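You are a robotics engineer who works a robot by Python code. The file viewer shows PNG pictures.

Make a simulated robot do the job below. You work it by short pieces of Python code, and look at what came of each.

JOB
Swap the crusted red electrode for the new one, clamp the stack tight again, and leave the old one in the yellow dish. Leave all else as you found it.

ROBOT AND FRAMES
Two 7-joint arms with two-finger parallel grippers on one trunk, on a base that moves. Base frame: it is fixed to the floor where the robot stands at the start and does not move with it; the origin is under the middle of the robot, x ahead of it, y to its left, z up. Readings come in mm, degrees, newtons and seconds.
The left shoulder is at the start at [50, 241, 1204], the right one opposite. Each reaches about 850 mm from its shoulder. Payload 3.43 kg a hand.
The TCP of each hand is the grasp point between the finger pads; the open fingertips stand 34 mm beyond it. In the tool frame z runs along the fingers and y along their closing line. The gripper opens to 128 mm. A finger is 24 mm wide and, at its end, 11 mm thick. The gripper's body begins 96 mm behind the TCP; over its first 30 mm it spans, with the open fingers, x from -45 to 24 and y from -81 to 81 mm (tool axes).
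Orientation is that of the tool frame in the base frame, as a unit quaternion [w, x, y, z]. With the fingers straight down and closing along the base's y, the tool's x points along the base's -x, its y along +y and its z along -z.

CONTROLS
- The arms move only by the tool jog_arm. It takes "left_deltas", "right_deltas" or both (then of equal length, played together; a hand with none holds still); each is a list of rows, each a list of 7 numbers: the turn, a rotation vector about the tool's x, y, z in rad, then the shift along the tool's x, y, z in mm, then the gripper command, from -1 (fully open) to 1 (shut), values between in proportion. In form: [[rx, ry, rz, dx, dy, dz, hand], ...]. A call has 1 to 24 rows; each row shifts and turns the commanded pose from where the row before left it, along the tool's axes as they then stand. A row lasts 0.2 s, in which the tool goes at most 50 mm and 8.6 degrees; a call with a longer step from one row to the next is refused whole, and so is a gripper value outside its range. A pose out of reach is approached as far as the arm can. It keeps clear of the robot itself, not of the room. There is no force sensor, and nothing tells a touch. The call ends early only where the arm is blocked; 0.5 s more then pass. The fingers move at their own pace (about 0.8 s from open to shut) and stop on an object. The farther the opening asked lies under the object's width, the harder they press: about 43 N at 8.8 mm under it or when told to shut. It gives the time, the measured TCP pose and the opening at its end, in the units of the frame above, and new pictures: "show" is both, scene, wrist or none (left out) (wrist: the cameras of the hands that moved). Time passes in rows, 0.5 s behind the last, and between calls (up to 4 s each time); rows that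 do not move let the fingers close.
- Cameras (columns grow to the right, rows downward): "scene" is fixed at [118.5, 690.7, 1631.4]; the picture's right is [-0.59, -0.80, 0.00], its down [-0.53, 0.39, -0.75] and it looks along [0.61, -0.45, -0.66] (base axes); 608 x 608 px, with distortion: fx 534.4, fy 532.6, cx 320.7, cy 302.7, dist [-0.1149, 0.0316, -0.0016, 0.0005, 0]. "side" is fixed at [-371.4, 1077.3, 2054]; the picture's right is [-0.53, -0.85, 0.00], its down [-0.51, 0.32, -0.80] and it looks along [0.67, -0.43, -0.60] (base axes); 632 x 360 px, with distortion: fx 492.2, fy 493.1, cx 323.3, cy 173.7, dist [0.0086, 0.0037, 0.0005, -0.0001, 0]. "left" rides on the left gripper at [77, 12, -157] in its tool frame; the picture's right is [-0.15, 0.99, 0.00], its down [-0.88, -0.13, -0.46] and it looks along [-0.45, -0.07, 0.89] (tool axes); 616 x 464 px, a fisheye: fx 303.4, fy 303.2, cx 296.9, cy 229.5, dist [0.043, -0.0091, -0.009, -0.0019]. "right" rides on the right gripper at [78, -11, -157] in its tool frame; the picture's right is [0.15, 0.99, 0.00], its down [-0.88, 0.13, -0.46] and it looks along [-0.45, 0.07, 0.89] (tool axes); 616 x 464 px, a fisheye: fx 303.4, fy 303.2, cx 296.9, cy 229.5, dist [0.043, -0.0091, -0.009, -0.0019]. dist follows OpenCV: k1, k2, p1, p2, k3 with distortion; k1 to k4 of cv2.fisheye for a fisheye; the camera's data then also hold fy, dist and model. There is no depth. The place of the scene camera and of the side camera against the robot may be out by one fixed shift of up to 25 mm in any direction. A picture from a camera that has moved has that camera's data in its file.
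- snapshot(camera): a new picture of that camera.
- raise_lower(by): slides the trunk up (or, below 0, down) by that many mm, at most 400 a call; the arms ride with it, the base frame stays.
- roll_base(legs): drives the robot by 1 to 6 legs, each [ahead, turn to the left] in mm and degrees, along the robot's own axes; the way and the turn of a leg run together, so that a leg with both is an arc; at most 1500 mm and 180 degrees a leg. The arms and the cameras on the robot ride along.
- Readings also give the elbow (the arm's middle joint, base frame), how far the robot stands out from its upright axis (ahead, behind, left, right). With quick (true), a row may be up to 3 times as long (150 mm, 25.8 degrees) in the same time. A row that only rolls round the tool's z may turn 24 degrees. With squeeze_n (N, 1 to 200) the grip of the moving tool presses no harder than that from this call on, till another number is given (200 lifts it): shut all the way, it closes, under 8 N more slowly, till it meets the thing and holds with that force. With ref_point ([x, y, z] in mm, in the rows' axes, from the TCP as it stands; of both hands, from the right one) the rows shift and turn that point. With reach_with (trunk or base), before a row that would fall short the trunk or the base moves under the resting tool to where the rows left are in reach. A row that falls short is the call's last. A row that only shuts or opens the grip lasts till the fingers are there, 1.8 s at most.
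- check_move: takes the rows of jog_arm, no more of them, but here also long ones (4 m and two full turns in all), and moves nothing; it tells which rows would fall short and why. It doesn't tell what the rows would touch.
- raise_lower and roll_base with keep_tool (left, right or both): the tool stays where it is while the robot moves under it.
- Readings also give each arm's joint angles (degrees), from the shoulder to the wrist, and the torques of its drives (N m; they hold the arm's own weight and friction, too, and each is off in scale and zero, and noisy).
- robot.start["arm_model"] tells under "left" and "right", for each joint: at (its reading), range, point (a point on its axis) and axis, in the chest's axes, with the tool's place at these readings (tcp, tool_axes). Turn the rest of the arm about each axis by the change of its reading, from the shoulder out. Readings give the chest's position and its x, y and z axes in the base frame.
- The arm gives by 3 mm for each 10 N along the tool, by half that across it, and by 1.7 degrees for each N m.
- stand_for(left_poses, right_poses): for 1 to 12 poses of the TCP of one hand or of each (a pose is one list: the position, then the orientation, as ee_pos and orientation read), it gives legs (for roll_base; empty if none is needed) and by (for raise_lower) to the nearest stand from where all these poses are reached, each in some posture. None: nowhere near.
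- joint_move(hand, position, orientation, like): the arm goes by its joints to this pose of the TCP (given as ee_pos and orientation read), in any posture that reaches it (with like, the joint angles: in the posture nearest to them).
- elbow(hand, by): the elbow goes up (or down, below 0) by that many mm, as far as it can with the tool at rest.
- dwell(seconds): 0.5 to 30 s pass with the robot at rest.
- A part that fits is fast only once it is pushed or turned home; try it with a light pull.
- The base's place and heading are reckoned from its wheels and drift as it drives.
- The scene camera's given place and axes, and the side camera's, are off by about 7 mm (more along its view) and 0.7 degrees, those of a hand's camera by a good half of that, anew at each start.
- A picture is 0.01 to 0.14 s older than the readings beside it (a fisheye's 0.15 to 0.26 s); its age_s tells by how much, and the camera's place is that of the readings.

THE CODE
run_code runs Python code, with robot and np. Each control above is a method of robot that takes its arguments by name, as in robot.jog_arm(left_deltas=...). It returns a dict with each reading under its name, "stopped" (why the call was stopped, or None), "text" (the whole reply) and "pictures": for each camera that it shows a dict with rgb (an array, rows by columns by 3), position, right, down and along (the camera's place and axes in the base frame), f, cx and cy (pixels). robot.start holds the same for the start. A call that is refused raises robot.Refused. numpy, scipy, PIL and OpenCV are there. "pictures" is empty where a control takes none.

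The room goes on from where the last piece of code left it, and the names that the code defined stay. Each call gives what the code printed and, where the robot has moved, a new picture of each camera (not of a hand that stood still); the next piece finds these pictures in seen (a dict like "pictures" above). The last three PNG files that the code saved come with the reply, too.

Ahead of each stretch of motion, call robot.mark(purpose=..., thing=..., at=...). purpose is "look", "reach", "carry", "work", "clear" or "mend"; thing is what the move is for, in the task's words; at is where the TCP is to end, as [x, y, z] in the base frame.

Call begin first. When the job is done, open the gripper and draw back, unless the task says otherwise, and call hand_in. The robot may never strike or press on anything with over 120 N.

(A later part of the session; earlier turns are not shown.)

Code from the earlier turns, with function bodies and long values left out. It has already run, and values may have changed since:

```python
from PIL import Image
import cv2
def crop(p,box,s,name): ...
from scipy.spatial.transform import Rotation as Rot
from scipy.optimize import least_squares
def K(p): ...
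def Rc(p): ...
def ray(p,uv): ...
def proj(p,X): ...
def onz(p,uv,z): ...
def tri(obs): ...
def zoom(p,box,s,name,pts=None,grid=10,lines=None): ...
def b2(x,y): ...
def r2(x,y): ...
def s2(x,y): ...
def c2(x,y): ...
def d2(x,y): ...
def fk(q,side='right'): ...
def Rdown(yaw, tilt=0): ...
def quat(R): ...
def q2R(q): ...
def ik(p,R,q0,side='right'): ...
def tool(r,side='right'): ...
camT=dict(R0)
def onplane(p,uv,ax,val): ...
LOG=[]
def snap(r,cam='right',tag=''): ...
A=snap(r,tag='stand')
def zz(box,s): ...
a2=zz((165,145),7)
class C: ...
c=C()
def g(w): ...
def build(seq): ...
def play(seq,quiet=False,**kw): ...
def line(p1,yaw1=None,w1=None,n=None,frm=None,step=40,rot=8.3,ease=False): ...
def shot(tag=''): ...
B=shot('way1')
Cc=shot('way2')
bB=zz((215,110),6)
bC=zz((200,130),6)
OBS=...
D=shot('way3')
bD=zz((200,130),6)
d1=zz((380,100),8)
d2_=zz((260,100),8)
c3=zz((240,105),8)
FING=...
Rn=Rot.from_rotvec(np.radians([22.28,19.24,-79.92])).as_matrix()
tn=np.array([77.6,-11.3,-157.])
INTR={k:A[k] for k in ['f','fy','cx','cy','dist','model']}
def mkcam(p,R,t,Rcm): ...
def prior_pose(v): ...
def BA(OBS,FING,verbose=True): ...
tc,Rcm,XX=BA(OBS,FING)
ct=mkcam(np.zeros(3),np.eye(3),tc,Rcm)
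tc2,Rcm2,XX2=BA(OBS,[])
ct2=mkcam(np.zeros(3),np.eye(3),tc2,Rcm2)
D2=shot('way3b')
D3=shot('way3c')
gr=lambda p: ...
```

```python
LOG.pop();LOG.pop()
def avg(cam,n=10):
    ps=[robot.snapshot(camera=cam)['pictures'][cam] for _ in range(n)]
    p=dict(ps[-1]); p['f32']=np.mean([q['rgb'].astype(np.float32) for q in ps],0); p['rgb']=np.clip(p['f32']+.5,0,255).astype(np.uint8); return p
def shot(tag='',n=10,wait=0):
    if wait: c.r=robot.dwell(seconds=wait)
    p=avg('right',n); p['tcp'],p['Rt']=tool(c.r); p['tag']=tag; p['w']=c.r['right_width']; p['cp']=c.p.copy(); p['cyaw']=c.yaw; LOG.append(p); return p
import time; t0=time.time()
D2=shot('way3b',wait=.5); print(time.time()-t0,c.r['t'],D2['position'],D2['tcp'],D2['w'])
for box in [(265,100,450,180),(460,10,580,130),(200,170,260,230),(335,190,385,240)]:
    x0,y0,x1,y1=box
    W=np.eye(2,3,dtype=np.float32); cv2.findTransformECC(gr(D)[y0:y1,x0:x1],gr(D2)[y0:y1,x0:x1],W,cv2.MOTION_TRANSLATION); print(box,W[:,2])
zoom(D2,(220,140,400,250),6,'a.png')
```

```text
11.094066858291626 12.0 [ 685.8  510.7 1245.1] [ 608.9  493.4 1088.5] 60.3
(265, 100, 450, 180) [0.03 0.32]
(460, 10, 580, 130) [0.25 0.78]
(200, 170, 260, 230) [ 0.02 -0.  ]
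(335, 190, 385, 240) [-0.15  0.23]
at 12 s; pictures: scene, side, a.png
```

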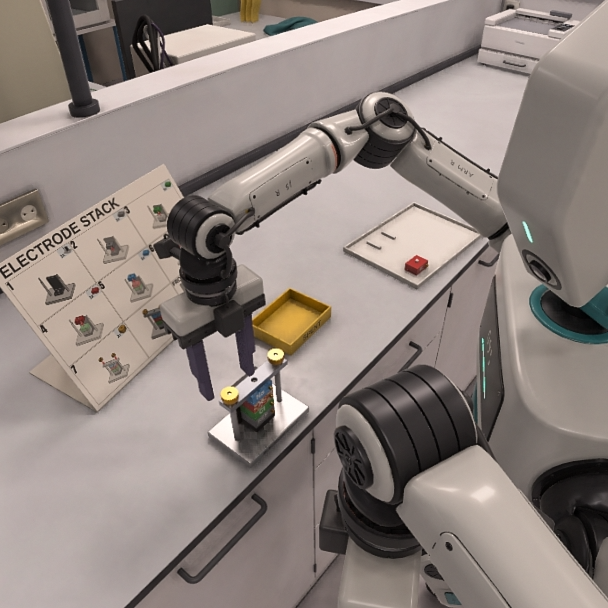

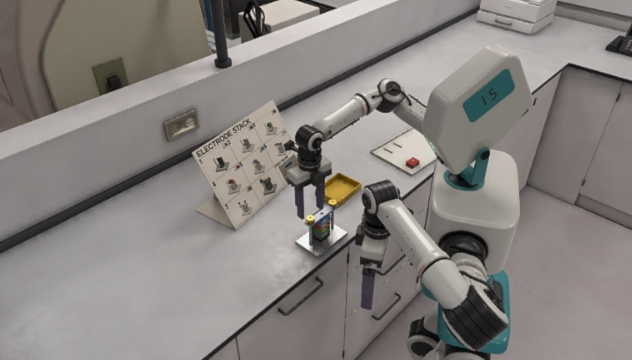

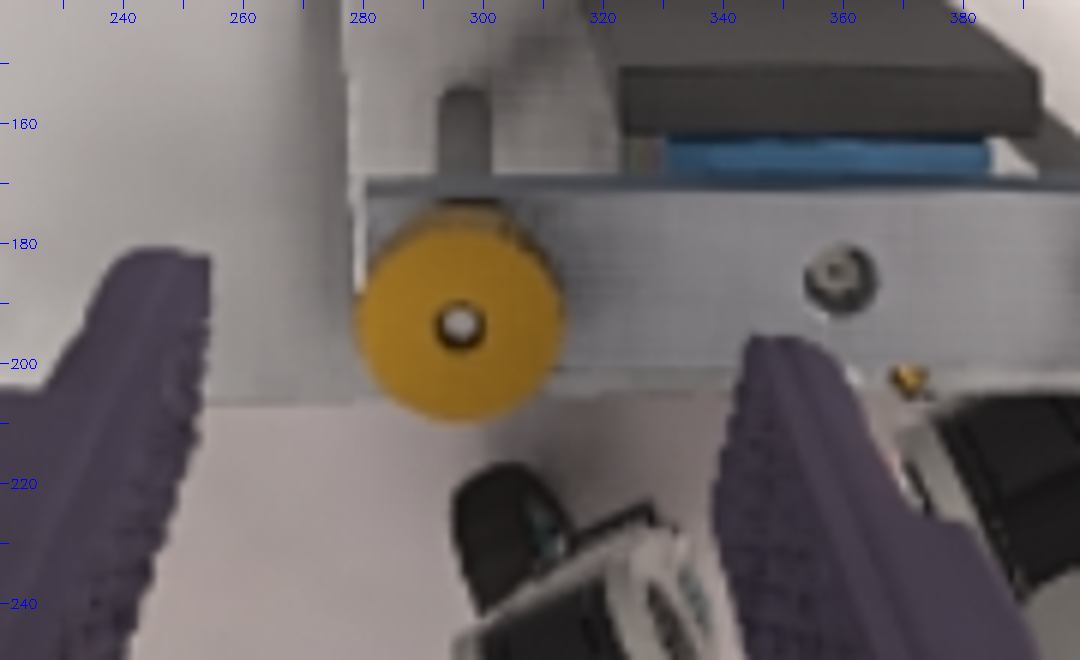

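```python
FING=[f for f in FING if f[0]!=70.2]
def BA(OBS,FING,verbose=True):
    views=[];
    for o in OBS.values():
        for v,_ in o:
            if not any(v is w for w in views): views.append(v)
    names=list(OBS); X0=[tri(OBS[n])[0] for n in names]; pp=[prior_pose(v) for v in views]
    idx=lambda v:[i for i,w in enumerate(views) if w is v][0]
    sg=np.array([[.6,.6,.6,.1,.1,.1 if 'f32' in v or v['tag']=='stand' else .3] for v in views])
    def unpack(x):
        t=tn+x[:3]; Rcm=Rot.from_rotvec(np.radians(x[3:6])).as_matrix()@Rn; fg=x[6:10]
        dv=x[10:10+6*len(views)].reshape(-1,6); X=x[10+6*len(views):].reshape(-1,3)
        poses=[(pp[i][0]+dv[i,:3],Rot.from_rotvec(np.radians(dv[i,3:])).as_matrix()@pp[i][1]) for i in range(len(views))]
        return t,Rcm,fg,dv,X,poses
    def f(x):
        t,Rcm,fg,dv,X,poses=unpack(x); cams=[mkcam(p,R,t,Rcm) for p,R in poses]; res=[]
        for j,n in enumerate(names):
            for v,uv in OBS[n]: res+=list((proj(cams[idx(v)],X[j])[0]-uv)/.35)
        ct=mkcam(np.zeros(3),np.eye(3),t,Rcm)
        for w,sd,uv in FING: res+=list((proj(ct,[11.5+fg[0],sd*(w/2+fg[3])+fg[1],33.7+fg[2]])[0]-uv)/.4)
        res+=list(x[:3]/3)+list(x[3:6]/.4)+list(fg/[1,.3,.6,1.5])+list((dv/sg).ravel())
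        return np.array(res)
    s=least_squares(f,np.r_[np.zeros(10+6*len(views)),np.ravel(X0)])
    t,Rcm,fg,dv,X,poses=unpack(s.x); sd=np.sqrt(np.diag(np.linalg.inv(s.jac.T@s.jac)))
    for v,(p,R) in zip(views,poses): v['cam']=mkcam(p,R,t,Rcm); v['cam']['rgb']=v['rgb']; v['pp']=p; v['RR']=R
    if verbose:
        print('cost',2*s.cost,len(s.fun)-len(s.x),'t',t,sd[:3],'rot',s.x[3:6],sd[3:6],'fg',fg)
        for v,(p,R),d in zip(views,poses,dv): print(' view',v['tag'],p,'-cmd',p-v.get('cp',p),'d',d)
        for j,n in enumerate(names): print(n,X[j],sd[10+6*len(views)+3*j:][:3],[tuple(np.round(proj(v['cam'],X[j])[0]-uv,1).tolist()) for v,uv in OBS[n]])
    return t,Rcm,dict(zip(names,X))
tc,Rcm,XX=BA(OBS,FING)
off=np.array([1.5,-.4,.7]); c.p=c.p+off
for v in LOG:
    if 'cp' in v: v['cp']=v['cp']+off
nl=XX['nutL']
r=play(line((nl[0],nl[1],1066),-246))
E=shot('aboveL',wait=.5)
zoom(E,(220,140,400,270),6,'a.png')
```

```text
cost 38.15710375492984 36 t [  79.73  -11.69 -162.11] [1.14 0.62 1.43] rot [0.15 0.15 0.31] [0.23 0.14 0.13] fg [-0.1  -0.24  0.21  0.91]
 view stand [ 492.66  444.13 1118.9 ] -cmd [0. 0. 0.] d [ 0.34 -0.25  0.38  0.01 -0.03 -0.04]
 view way1 [ 585.87  477.91 1108.9 ] -cmd [ 0.87 -0.09  0.9 ] d [-0.19 -0.33 -0.4  -0.03 -0.02  0.55]
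 view way2 [ 608.48  493.08 1101.06] -cmd [2.48 0.08 1.06] d [ 0.12  0.4  -0.05  0.05  0.02 -0.1 ]
 view way3 [ 608.72  493.31 1088.42] -cmd [ 1.22 -0.69  0.42] d [-0.27  0.18  0.06 -0.03 -0.   -0.32]
nutL [ 608.08  494.75 1033.93] [0.42 0.4  2.01] [(0.0, 0.0), (-0.3, -0.1), (0.3, 0.2), (-0.5, -0.1)]
nutR [ 634.18  393.85 1032.88] [0.65 0.96 2.26] [(-0.0, 0.2), (-0.3, 0.1), (-0.1, -0.2)]
hole [ 621.18  444.52 1017.7 ] [0.5  0.48 2.14] [(0.1, -0.0), (0.1, 0.1), (-0.2, 0.3), (-0.1, -0.2)]
plFL [555.26 503.89 916.02] [0.52 0.55 3.25] [(0.3, -0.1), (-0.2, 0.5), (-0.2, -0.2)]
wallR [ 654.7   422.63 1005.58] [0.74 0.77 2.5 ] [(0.1, -0.1), (0.4, -0.4), (0.3, 0.4)]
wallL [ 639.79  479.88 1007.52] [0.58 0.43 2.27] [(-0.6, 0.2), (0.1, -0.3), (0.0, -0.4), (0.2, 0.2)]
plBL [649.82 527.94 917.85] [0.77 0.68 3.59] [(0.2, -0.1), (-0.1, 0.2), (0.1, -0.1)]
wallBL [639.97 480.58 919.91] [0.7  0.65 4.16] [(0.0, -0.0), (0.0, 0.0)]
t 14.4 cmd [ 608.08  494.75 1066.  ] -246.0 err [-0.18 -0.65  1.1 ] rot [ 0.03 -0.16 -0.17] w 60.3 q [ 126.6    3.6 -126.5   76.5  -44.4   72.7  161.1] tq [14.78  2.08  3.94 -4.32  0.18  0.1  -0.1 ]
at 15 s; pictures: scene, right, side, a.png
```

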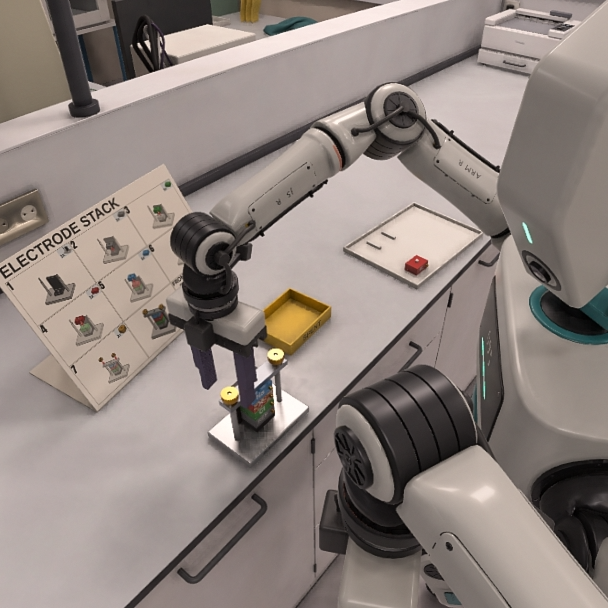

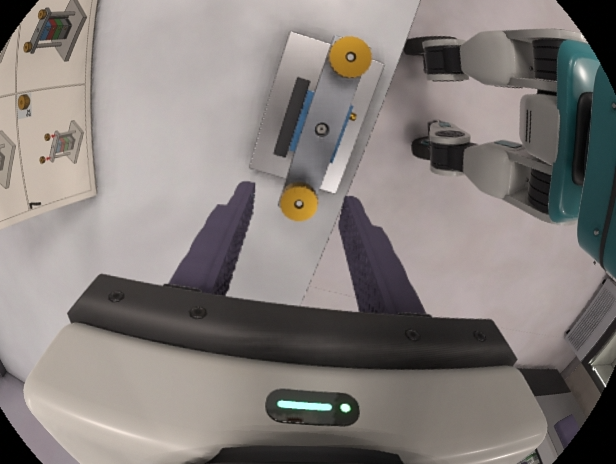

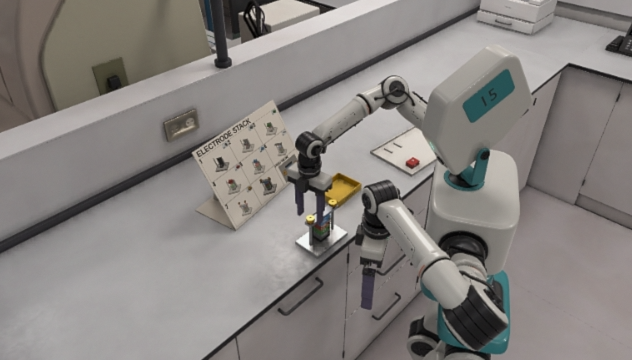

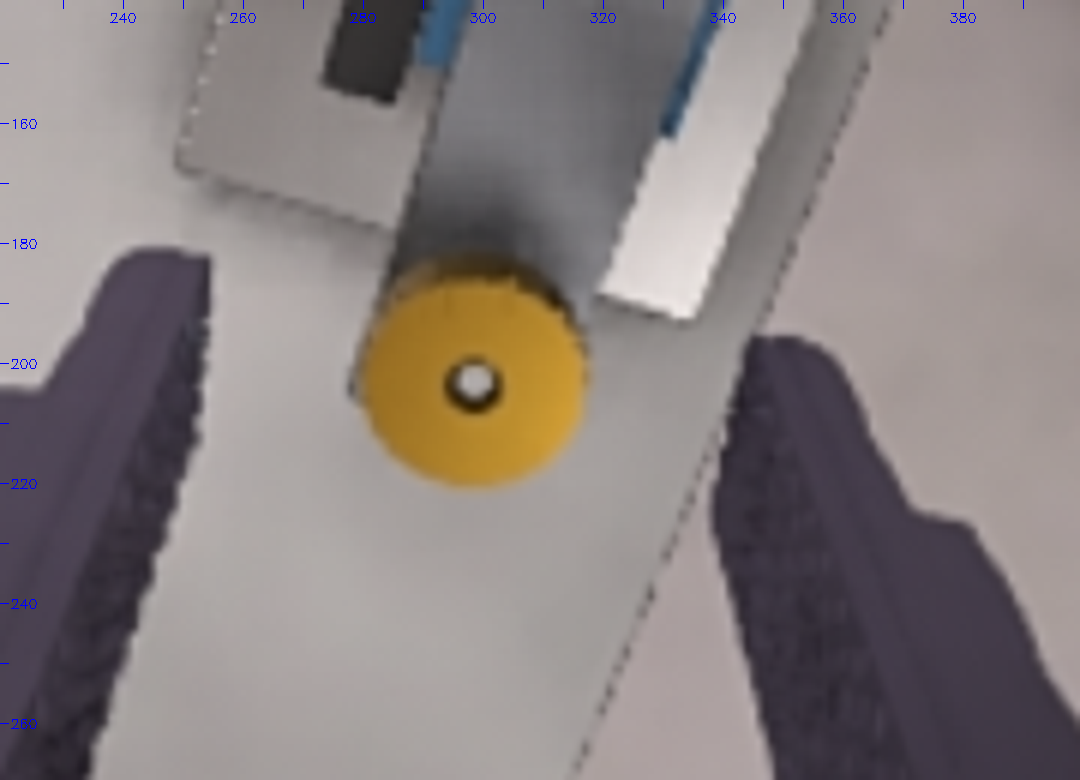

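```python
def bil(img,uv):
    uv=np.asarray(uv,np.float32); return cv2.remap(img.astype(np.float32),uv[...,0].reshape(-1,1) if uv.ndim==2 else uv[...,0],uv[...,1].reshape(-1,1) if uv.ndim==2 else uv[...,1],cv2.INTER_CUBIC)
def ortho(cam,ctr,yaw,half,res,name=None,img=None,grid=5):
    # view of the plane z=ctr[2]; picture up = heading yaw, picture left = left
    u=np.array([np.cos(np.radians(yaw)),np.sin(np.radians(yaw)),0]); v=np.array([-u[1],u[0],0])
    hu,hv=half if hasattr(half,'__len__') else (half,half)
    a=np.arange(hu,-hu-1e-9,-res); b=np.arange(hv,-hv-1e-9,-res)
    X=np.array(ctr)+a[:,None,None]*u+b[None,:,None]*v
    uv=proj(cam,X.reshape(-1,3)).reshape(len(a),len(b),2)
    o=bil(cam['rgb'] if img is None else img,uv)
    if name:
        im=np.clip(o,0,255).astype(np.uint8).copy()
        if grid:
            for k in range(-int(hu//grid),int(hu//grid)+1):
                for j in range(-int(hv//grid),int(hv//grid)+1):
                    cv2.drawMarker(im,(int(round((hv-j*grid)/res)),int(round((hu-k*grid)/res))),(255,0,255) if (k or j) else (0,255,0),cv2.MARKER_CROSS,5 if (k or j) else 15,1)
        Image.fromarray(im).save(name)
    return o
bE=zz((220,140),6)
OBS['nutL'].append((E,bE(474,385))); OBS['plBL'].append((E,bE(176,169))); OBS['plFL'].append((E,bE(692,321))); OBS['wallL'].append((E,bE(319,85)))
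zoom(E,(270,20,400,150),8,'a.png')
ct=mkcam(np.zeros(3),np.eye(3),tc,Rcm)
for z in (30,32,34,36): print(z,onplane(ct,bE(474,385),2,z))
```

```text
30 [ 1.77  0.31 30.  ]
32 [ 0.96  0.43 32.  ]
34 [ 0.15  0.56 34.  ]
36 [-0.66  0.68 36.  ]
at 15 s; pictures: a.png
```

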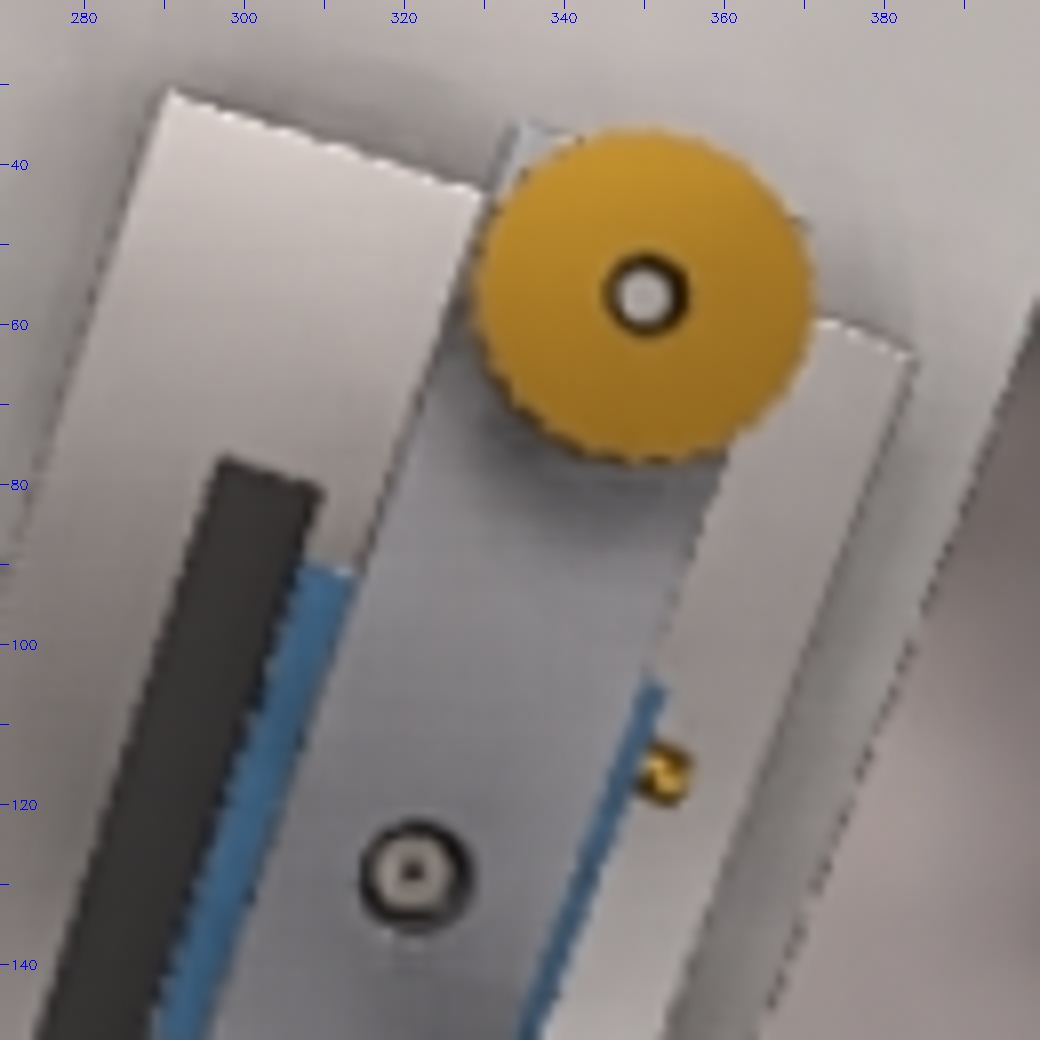

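```python
e2=zz((270,20),8)
OBS['nutR'].append((E,e2(647,295))); OBS['hole'].append((E,e2(417,877))); OBS['wallR'].append((E,e2(218,454)))
OBS['plFR']=[(A,a2(210,68)),(E,e2(917,356))]; OBS['plBR']=[(D,d1(235,128)),(E,e2(168,89))]
OBS['blueFR']=[(E,e2(668,686)),(Cc,bC(667,722)),(B,bB(228,672))]
tc,Rcm,XX=BA(OBS,FING)
ctr=(XX['nutL']+XX['nutR'])/2; dv_=XX['nutL']-XX['nutR']; SY=np.degrees(np.arctan2(dv_[1],dv_[0]))-90; print(ctr,np.linalg.norm(dv_),SY)
o=ortho(E['cam'],[ctr[0],ctr[1],XX['hole'][2]],SY,(40,70),.125,'a.png',grid=10)
```

```text
cost 75.9386037530645 55 t [  80.23  -11.38 -161.75] [0.97 0.49 1.41] rot [0.36 0.24 0.33] [0.19 0.11 0.13] fg [-0.29 -0.21  0.19  0.87]
 view stand [ 492.66  444.06 1118.82] -cmd [0. 0. 0.] d [ 0.35 -0.32  0.3  -0.   -0.03 -0.03]
 view way1 [ 585.92  477.92 1108.93] -cmd [-0.58  0.32  0.23] d [-0.13 -0.32 -0.36 -0.01 -0.02  0.76]
 view way2 [ 608.48  493.16 1101.26] -cmd [0.98 0.56 0.56] d [ 0.12  0.48  0.16  0.04  0.02 -0.2 ]
 view way3 [ 608.74  493.16 1088.44] -cmd [-0.26 -0.44 -0.26] d [-0.25  0.04  0.09 -0.04  0.02 -0.33]
 view aboveL [ 608.26  495.11 1067.26] -cmd [0.19 0.36 1.26] d [-0.09  0.12 -0.18  0.01 -0.02 -0.02]
nutL [ 608.05  494.62 1034.66] [0.34 0.33 1.8 ] [(0.0, -0.1), (-0.5, -0.2), (0.3, 0.3), (-0.5, -0.1), (-0.2, 0.1)]
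nutR [ 634.16  394.69 1034.62] [0.52 0.77 1.94] [(0.1, 0.1), (0.0, -0.0), (-0.1, -0.1), (0.3, -0.0)]
hole [ 621.12  444.57 1018.75] [0.4  0.43 1.9 ] [(0.1, 0.0), (-0.1, -0.1), (-0.0, 0.3), (0.0, -0.2), (-0.1, 0.1)]
plFL [555.47 503.48 917.93] [0.45 0.42 2.71] [(0.2, -0.1), (-0.2, 0.3), (0.0, -0.1), (-0.1, 0.2)]
wallR [ 654.67  423.08 1007.26] [0.59 0.6  2.09] [(0.1, -0.1), (0.8, -0.5), (0.4, 0.2), (0.5, 0.3)]
wallL [ 639.72  479.9  1008.75] [0.47 0.36 1.97] [(-0.6, 0.3), (0.0, -0.3), (0.2, -0.5), (0.1, 0.1), (0.3, 0.0)]
plBL [649.29 527.62 920.88] [0.59 0.54 2.88] [(0.3, -0.1), (-0.1, 0.1), (0.1, 0.0), (0.0, -0.1)]
wallBL [639.54 480.63 922.68] [0.57 0.59 3.54] [(0.1, -0.1), (0.1, 0.1)]
plFR [592.82 362.26 918.97] [0.55 0.96 2.54] [(0.0, 0.0), (0.0, -0.0)]
plBR [685.89 386.91 921.79] [0.93 1.1  3.7 ] [(-0.1, 0.1), (-0.1, -0.1)]
blueFR [ 611.29  418.41 1007.78] [0.42 0.6  2.08] [(-0.8, -0.4), (-1.4, 0.3), (0.1, 0.2)]
[ 621.1   444.65 1034.64] 103.2857429116967 14.642693380615071
at 15 s; pictures: a.png
```

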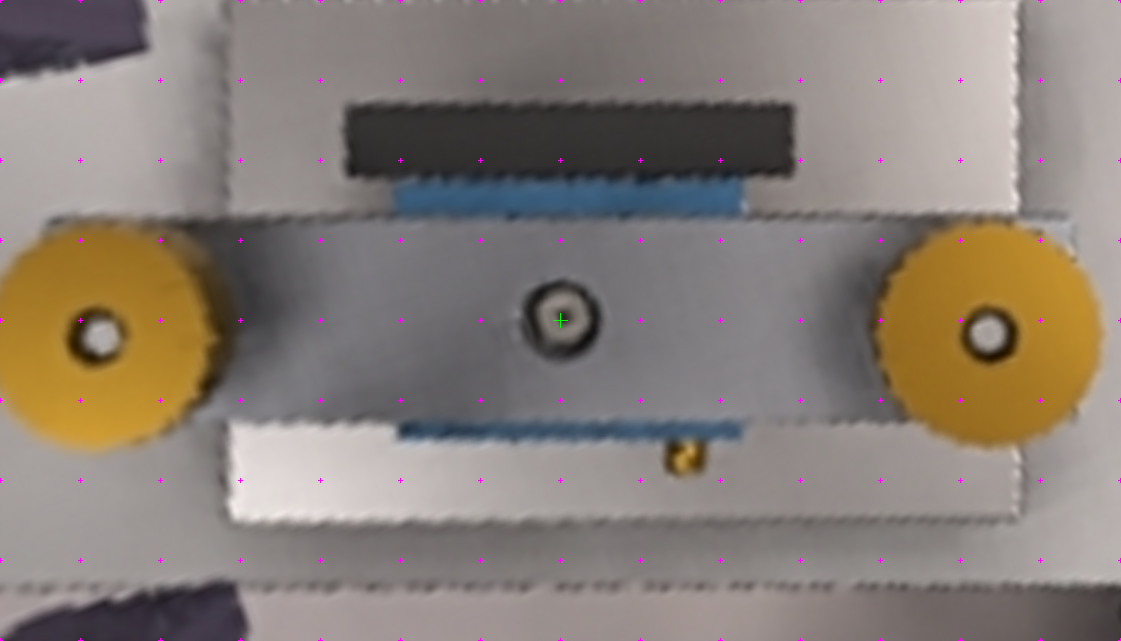

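```python
Sref=avg('scene',6)
NL=np.array([608.0,494.5]); NR=np.array([634.1,394.6])
robot.mark(purpose="reach",thing="left thumb nut",at=[608,494.5,1056])
r=play([(np.r_[NL,1059],-248,40),(np.r_[NL,1056],-250,40),(np.r_[NL,1056],-250,0)])
G0=shot('gripL',n=6)
robot.mark(purpose="work",thing="left thumb nut",at=[608,494.5,1056])
r=play(line(None,-226,n=3))
G1=shot('turnL1',n=6); S2=avg('scene',6)
zoom(G0,(230,110,380,260),6,'a.png'); zoom(G1,(230,110,380,260),6,'b.png')
def cmp(a,b,box,s,name):
    x0,y0,x1,y1=box; A_=a['rgb'][y0:y1,x0:x1];B_=b['rgb'][y0:y1,x0:x1]
    d=np.clip(128+2*(B_.astype(int)-A_),0,255).astype(np.uint8); im=np.hstack([A_,B_,d])
    Image.fromarray(im).resize((im.shape[1]*s,im.shape[0]*s),Image.BICUBIC).save(name)
cmp(Sref,S2,(200,335,320,470),4,'c.png')
```

```text
t 16.1 cmd [ 608.   494.5 1056. ] -250 err [-1.9 -0.1  1.4] rot [ 0.09 -0.07 -0.05] w 24.4 q [ 126.3    3.2 -127.6   77.2  -44.2   71.2  165.1] tq [14.97  2.19  4.33 -4.12  0.14  0.1  -0.09]
t 17.1 cmd [ 608.   494.5 1056. ] -226.0 err [-1.8  0.   1.4] rot [-0.04 -0.11 -0.16] w 24.4 q [ 123.8    4.9 -123.6   77.1  -48.7   73.4  143.4] tq [14.5   2.18  4.31 -3.98 -0.02  0.04 -0.17]
at 17 s; pictures: scene, right, side, a.png, b.png, c.png
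```

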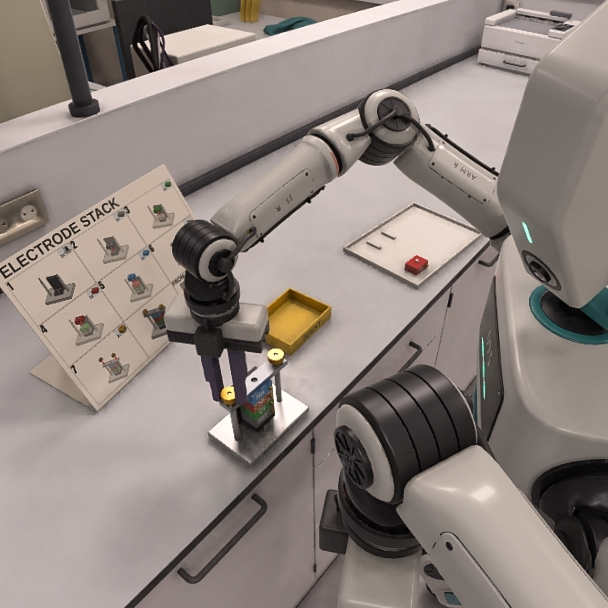

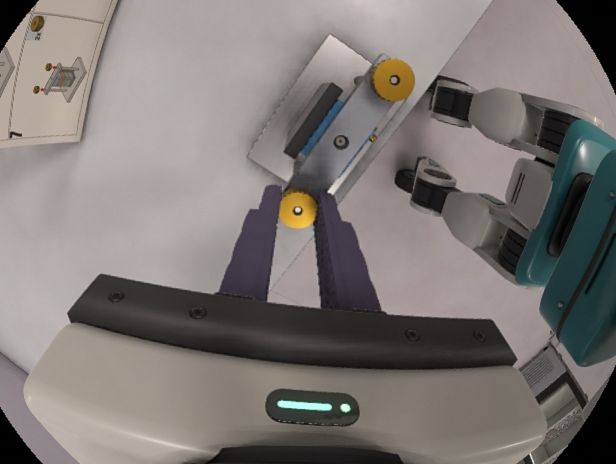

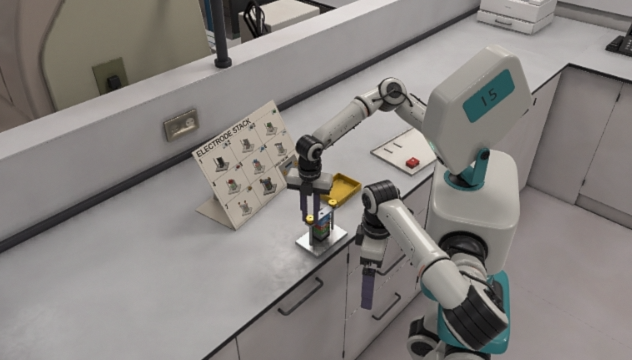

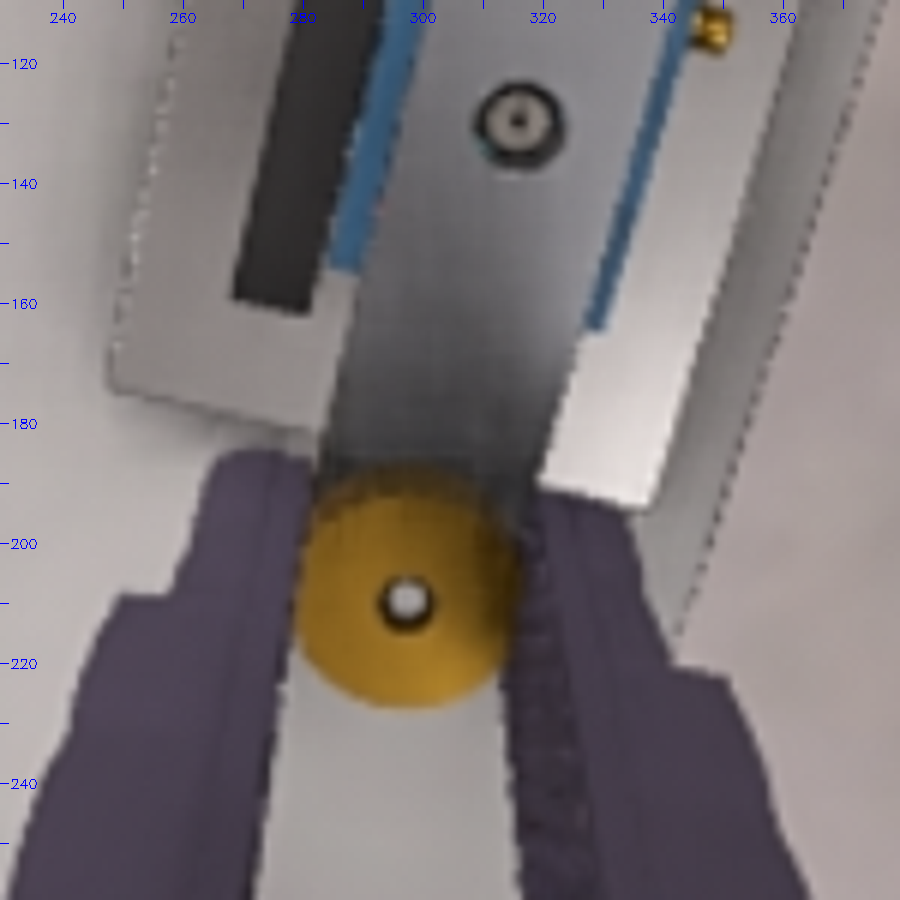

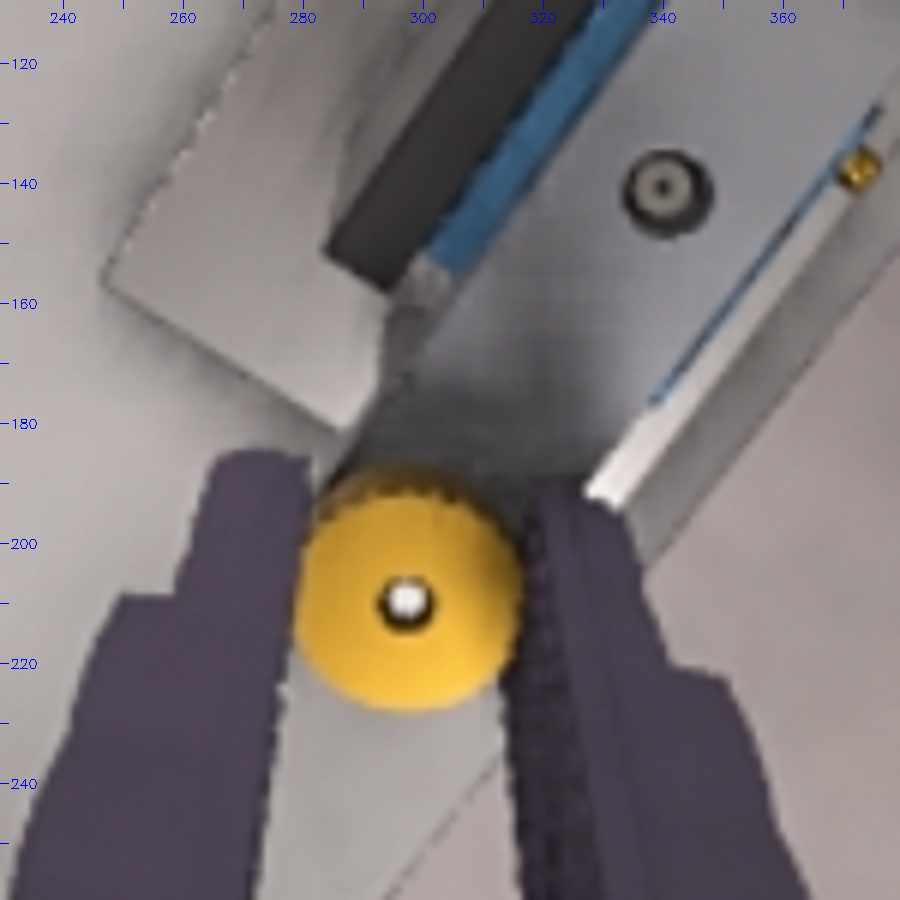

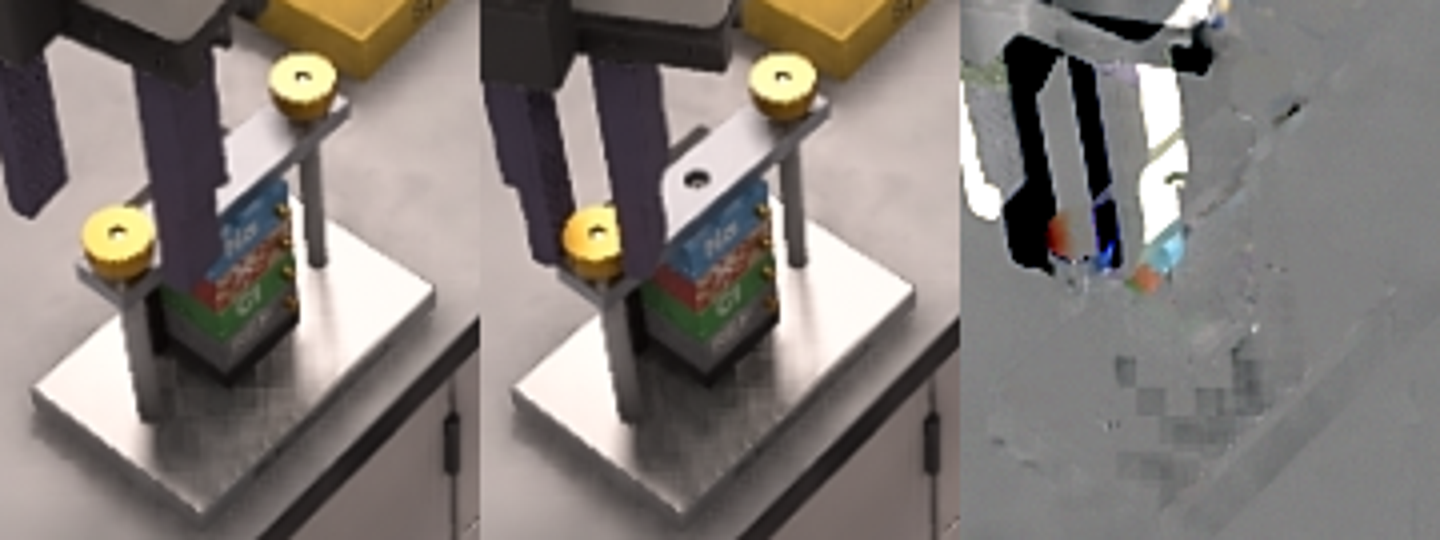

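```python
robot.mark(purpose="work",thing="left thumb nut",at=[608,494.5,1057])
r=play(line(None,80,rot=23.7))
G2=shot('turnL2',n=8,wait=.5)
print(c.r['right_ee_pos'],G2['position']-G2['Rt']@tn,G1['position']-G1['Rt']@tn)
zoom(G2,(220,130,370,280),6,'a.png')
S3=avg('scene',6); cmp(Sref,S3,(200,335,320,470),4,'c.png')
```

```text
t 20.1 cmd [ 608.   494.5 1056. ] 80.0 err [-1.   0.6  2.1] rot [-0.16  0.01 -0.23] w 24.1 q [ 102.5   11.5  -91.4   76.9  -78.2   93.9 -152.6] tq [14.77  0.53  4.91 -2.2  -0.44 -0.22 -0.04]
[607.0, 495.1, 1058.1] [ 607.88  493.94 1057.98] [ 609.69  494.42 1058.55]
at 21 s; pictures: scene, right, side, a.png, c.png
```

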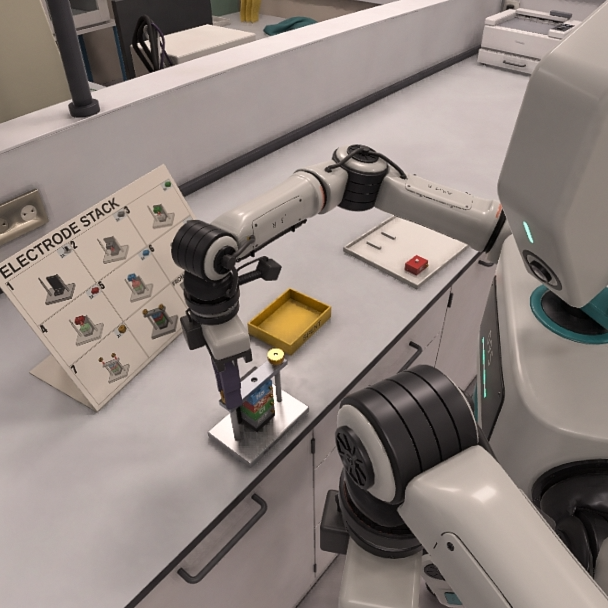

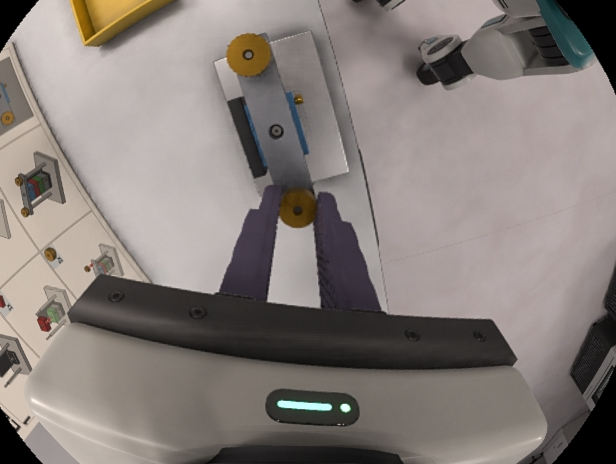

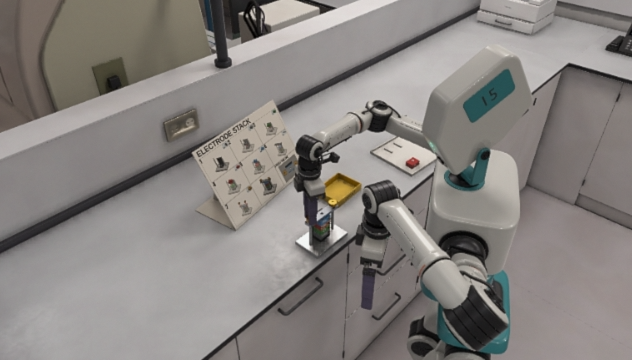

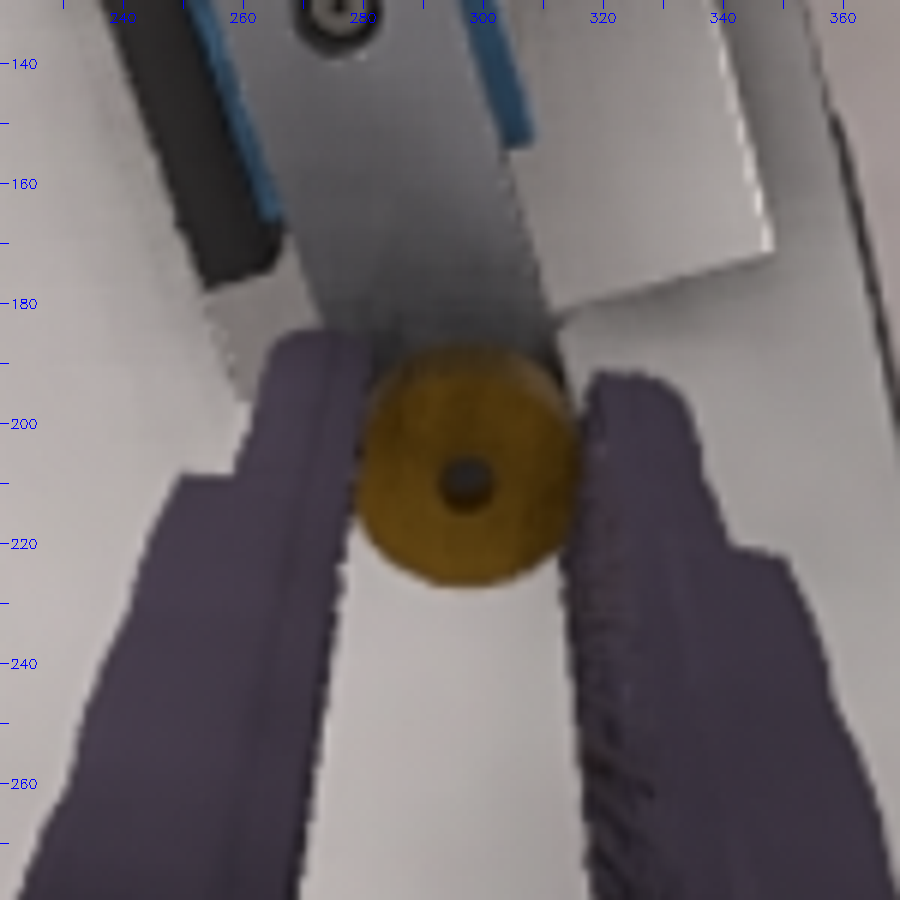

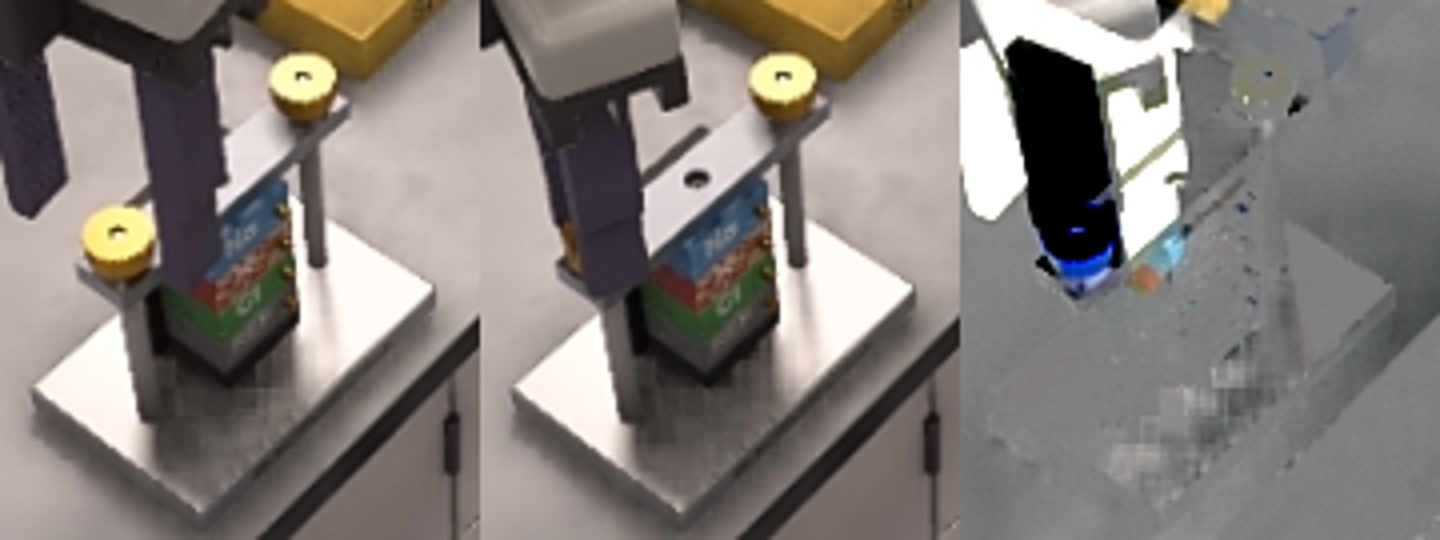

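```python
def circfit(cam,ctr,r0,chan,sign,span=1.5,angs=None,img=None,it=3,fixr=False):
    # fit a circle in the plane z=ctr[2] to edges; chan maps rgb->scalar; sign=+1: brighter outside
    im=chan((cam.get('f32',cam['rgb']) if img is None else img).astype(np.float32)); ctr=np.array(ctr,float); r=r0
    angs=np.radians(np.arange(0,360,6) if angs is None else angs); s=np.arange(-span,span+1e-9,.05)
    for _ in range(it):
        dirs=np.c_[np.cos(angs),np.sin(angs),0*angs]; X=ctr+dirs[:,None,:]*(r+s)[None,:,None]
        pr=bil(im,proj(cam,X.reshape(-1,3)).reshape(len(angs),len(s),2))
        from scipy.ndimage import gaussian_filter1d
        gq=sign*gaussian_filter1d(pr,5,axis=1,order=1,mode='nearest'); k=gq.argmax(1); wt=np.maximum(gq.max(1),0); wt=np.minimum(wt/np.median(wt),1)
        Pts=ctr[:2]+dirs[:,:2]*(r+s[k])[:,None]
        sol=least_squares(lambda x:wt*(np.linalg.norm(Pts-x[:2],axis=1)-(r0 if fixr else x[2])),[*ctr[:2],r],loss='soft_l1',f_scale=.12)
        ctr[:2]=sol.x[:2]; r=r0 if fixr else sol.x[2]
    return ctr,r,np.median(np.abs(sol.fun))
lum=lambda im:im.mean(2)
gold=lambda im:(im[...,0]-im[...,2])/(im.sum(2)+30)
def vcam(v):
    p,R=prior_pose(v); d=mkcam(p,R,tc,Rcm); d['rgb']=v['rgb']
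    if 'f32' in v: d['f32']=v['f32']
    d['pp']=p; d['RR']=R; return d
for v in (E,G0,G1,G2):
    cam=vcam(v); print(v['tag'],cam['pp'])
    a=circfit(cam,XX['nutR'],3.3,lum,1,span=1.2,it=5); b=circfit(cam,XX['hole'],5,lum,1,span=1.5,it=5); 
    l=circfit(cam,XX['nutL'],3.3,lum,1,span=1.2,it=5); o=circfit(cam,a[0],13,gold,-1)
    print('  nutR',a,'outer',o,'\n  hole',b,'\n  nutL',l,'\n  d',np.linalg.norm((a[0]-b[0])[:2]),np.linalg.norm((a[0]-l[0])[:2]),np.linalg.norm((b[0]-l[0])[:2]))
```

```text
aboveL [ 608.35  494.99 1067.44]
  nutR (array([ 634.4 ,  394.72, 1034.62]), np.float64(3.30512549818277), np.float64(0.046074304665789885)) outer (array([ 634.55,  395.14, 1034.62]), np.float64(13.08156426832464), np.float64(0.09944433617736248)) 
  hole (array([ 621.18,  444.52, 1018.75]), np.float64(4.996818597879682), np.float64(0.06861989490668036)) 
  nutL (array([ 608.05,  494.45, 1034.66]), np.float64(3.4535209247561443), np.float64(0.05186991216012493)) 
  d 51.52396856849189 103.1548422148413 51.630952857535064
gripL [ 607.45  494.04 1057.28]
  nutR (array([ 633.95,  394.45, 1034.62]), np.float64(3.2993332183250463), np.float64(0.04794505504831507)) outer (array([ 634.03,  394.85, 1034.62]), np.float64(13.031835677047711), np.float64(0.09872058220336655)) 
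  hole (array([ 620.7 ,  444.3 , 1018.75]), np.float64(4.958197609136315), np.float64(0.0807234866560778)) 
  nutL (array([ 607.53,  494.34, 1034.66]), np.float64(3.327587638756349), np.float64(0.14004599105965093)) 
  d 51.57795419778822 103.32270636997507 51.74484180078797
turnL1 [ 607.88  494.47 1058.  ]
  nutR (array([ 631.83,  395.55, 1034.62]), np.float64(4.482799249836571), np.float64(0.17681219449564167)) outer (array([ 631.11,  396.17, 1034.62]), np.float64(12.61273916094371), np.float64(0.4298350589103773)) 
  hole (array([ 624.21,  445.69, 1018.75]), np.float64(5.092711810684575), np.float64(0.09526981391811773)) 
  nutL (array([ 607.64,  494.94, 1034.66]), np.float64(3.3377289052922667), np.float64(0.14408819618175323)) 
  d 50.709471754271185 102.28611001177418 51.963765404661345
turnL2 [ 607.45  494.61 1058.08]
  nutR (array([ 633.89,  394.85, 1034.62]), np.float64(3.2709531657681477), np.float64(0.047729680312555534)) outer (array([ 633.57,  395.11, 1034.62]), np.float64(12.912317071474114), np.float64(0.10535236432617795)) 
  hole (array([ 620.71,  444.73, 1018.75]), np.float64(4.942107476896002), np.float64(0.06558561510476252)) 
  nutL (array([ 607.65,  495.22, 1034.66]), np.float64(3.3078689441397615), np.float64(0.10146900196737002)) 
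  d 51.59361847797171 103.74393661354367 52.15070101856388
at 21 s; pictures: none, as the robot has not moved
```

```python
def hand_from_stack(v,verbose=True):
    # where the hand is against the stack, from nutR's hole, the bar's hole (height and place)
    cam=vcam(v); a=circfit(cam,XX['nutR'],3.3,lum,1,span=2.5,it=3,fixr=True); a=circfit(cam,a[0],3.3,lum,1,span=1.,it=3)
    b=circfit(cam,XX['hole'],5,lum,1,span=2.5,it=3,fixr=True); b=circfit(cam,b[0],5,lum,1,span=1.2,it=3)
    return cam,a,b
def nut_z(v,own='nutL',other='nutR'):
    cam=vcam(v)
    b=circfit(cam,XX['hole'],5,lum,1,span=2.5,it=3,fixr=True); b=circfit(cam,b[0],5,lum,1,span=1.2,it=3)
    l=circfit(cam,XX[own],3.3,lum,1,span=2.,it=3,fixr=True); l=circfit(cam,l[0],3.3,lum,1,span=1.,it=3)
    return cam['pp'],b,l,np.linalg.norm((b[0]-l[0])[:2])
r=play(line(np.r_[NL,1059.5],95,n=2))
G3=shot('turnL3',n=8,wait=.5)
print(nut_z(G2));print(nut_z(G3))
S4=avg('scene',6); cmp(S3,S4,(200,335,320,470),4,'c.png')
cmp(G2,G3,(250,160,345,250),5,'a.png')
```

```text
t 21.3 cmd [ 608.   494.5 1059.5] 95.0 err [-0.9  0.7 -1.4] rot [-0.32 -0.01  0.27] w 24.1 q [ 102.2   11.4  -91.4   76.8  -78.5   94.  -167.9] tq [17.21  1.19  6.76 -2.54 -0.55 -0.05 -0.05]
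(array([ 607.45,  494.61, 1058.08]), (array([ 620.7 ,  444.73, 1018.75]), np.float64(4.9459248609563415), np.float64(0.05310397623074081)), (array([ 607.65,  495.23, 1034.66]), np.float64(3.3065904619789332), np.float64(0.10109354466424345)), np.float64(52.15478634884079))
(array([ 607.14,  494.72, 1058.56]), (array([ 620.32,  444.74, 1018.75]), np.float64(5.008822085205002), np.float64(0.05509095006302668)), (array([ 607.11,  495.53, 1034.66]), np.float64(3.2765280414206024), np.float64(0.1070421975386007)), np.float64(52.47310546210696))
at 22 s; pictures: scene, right, side, c.png, a.png
```

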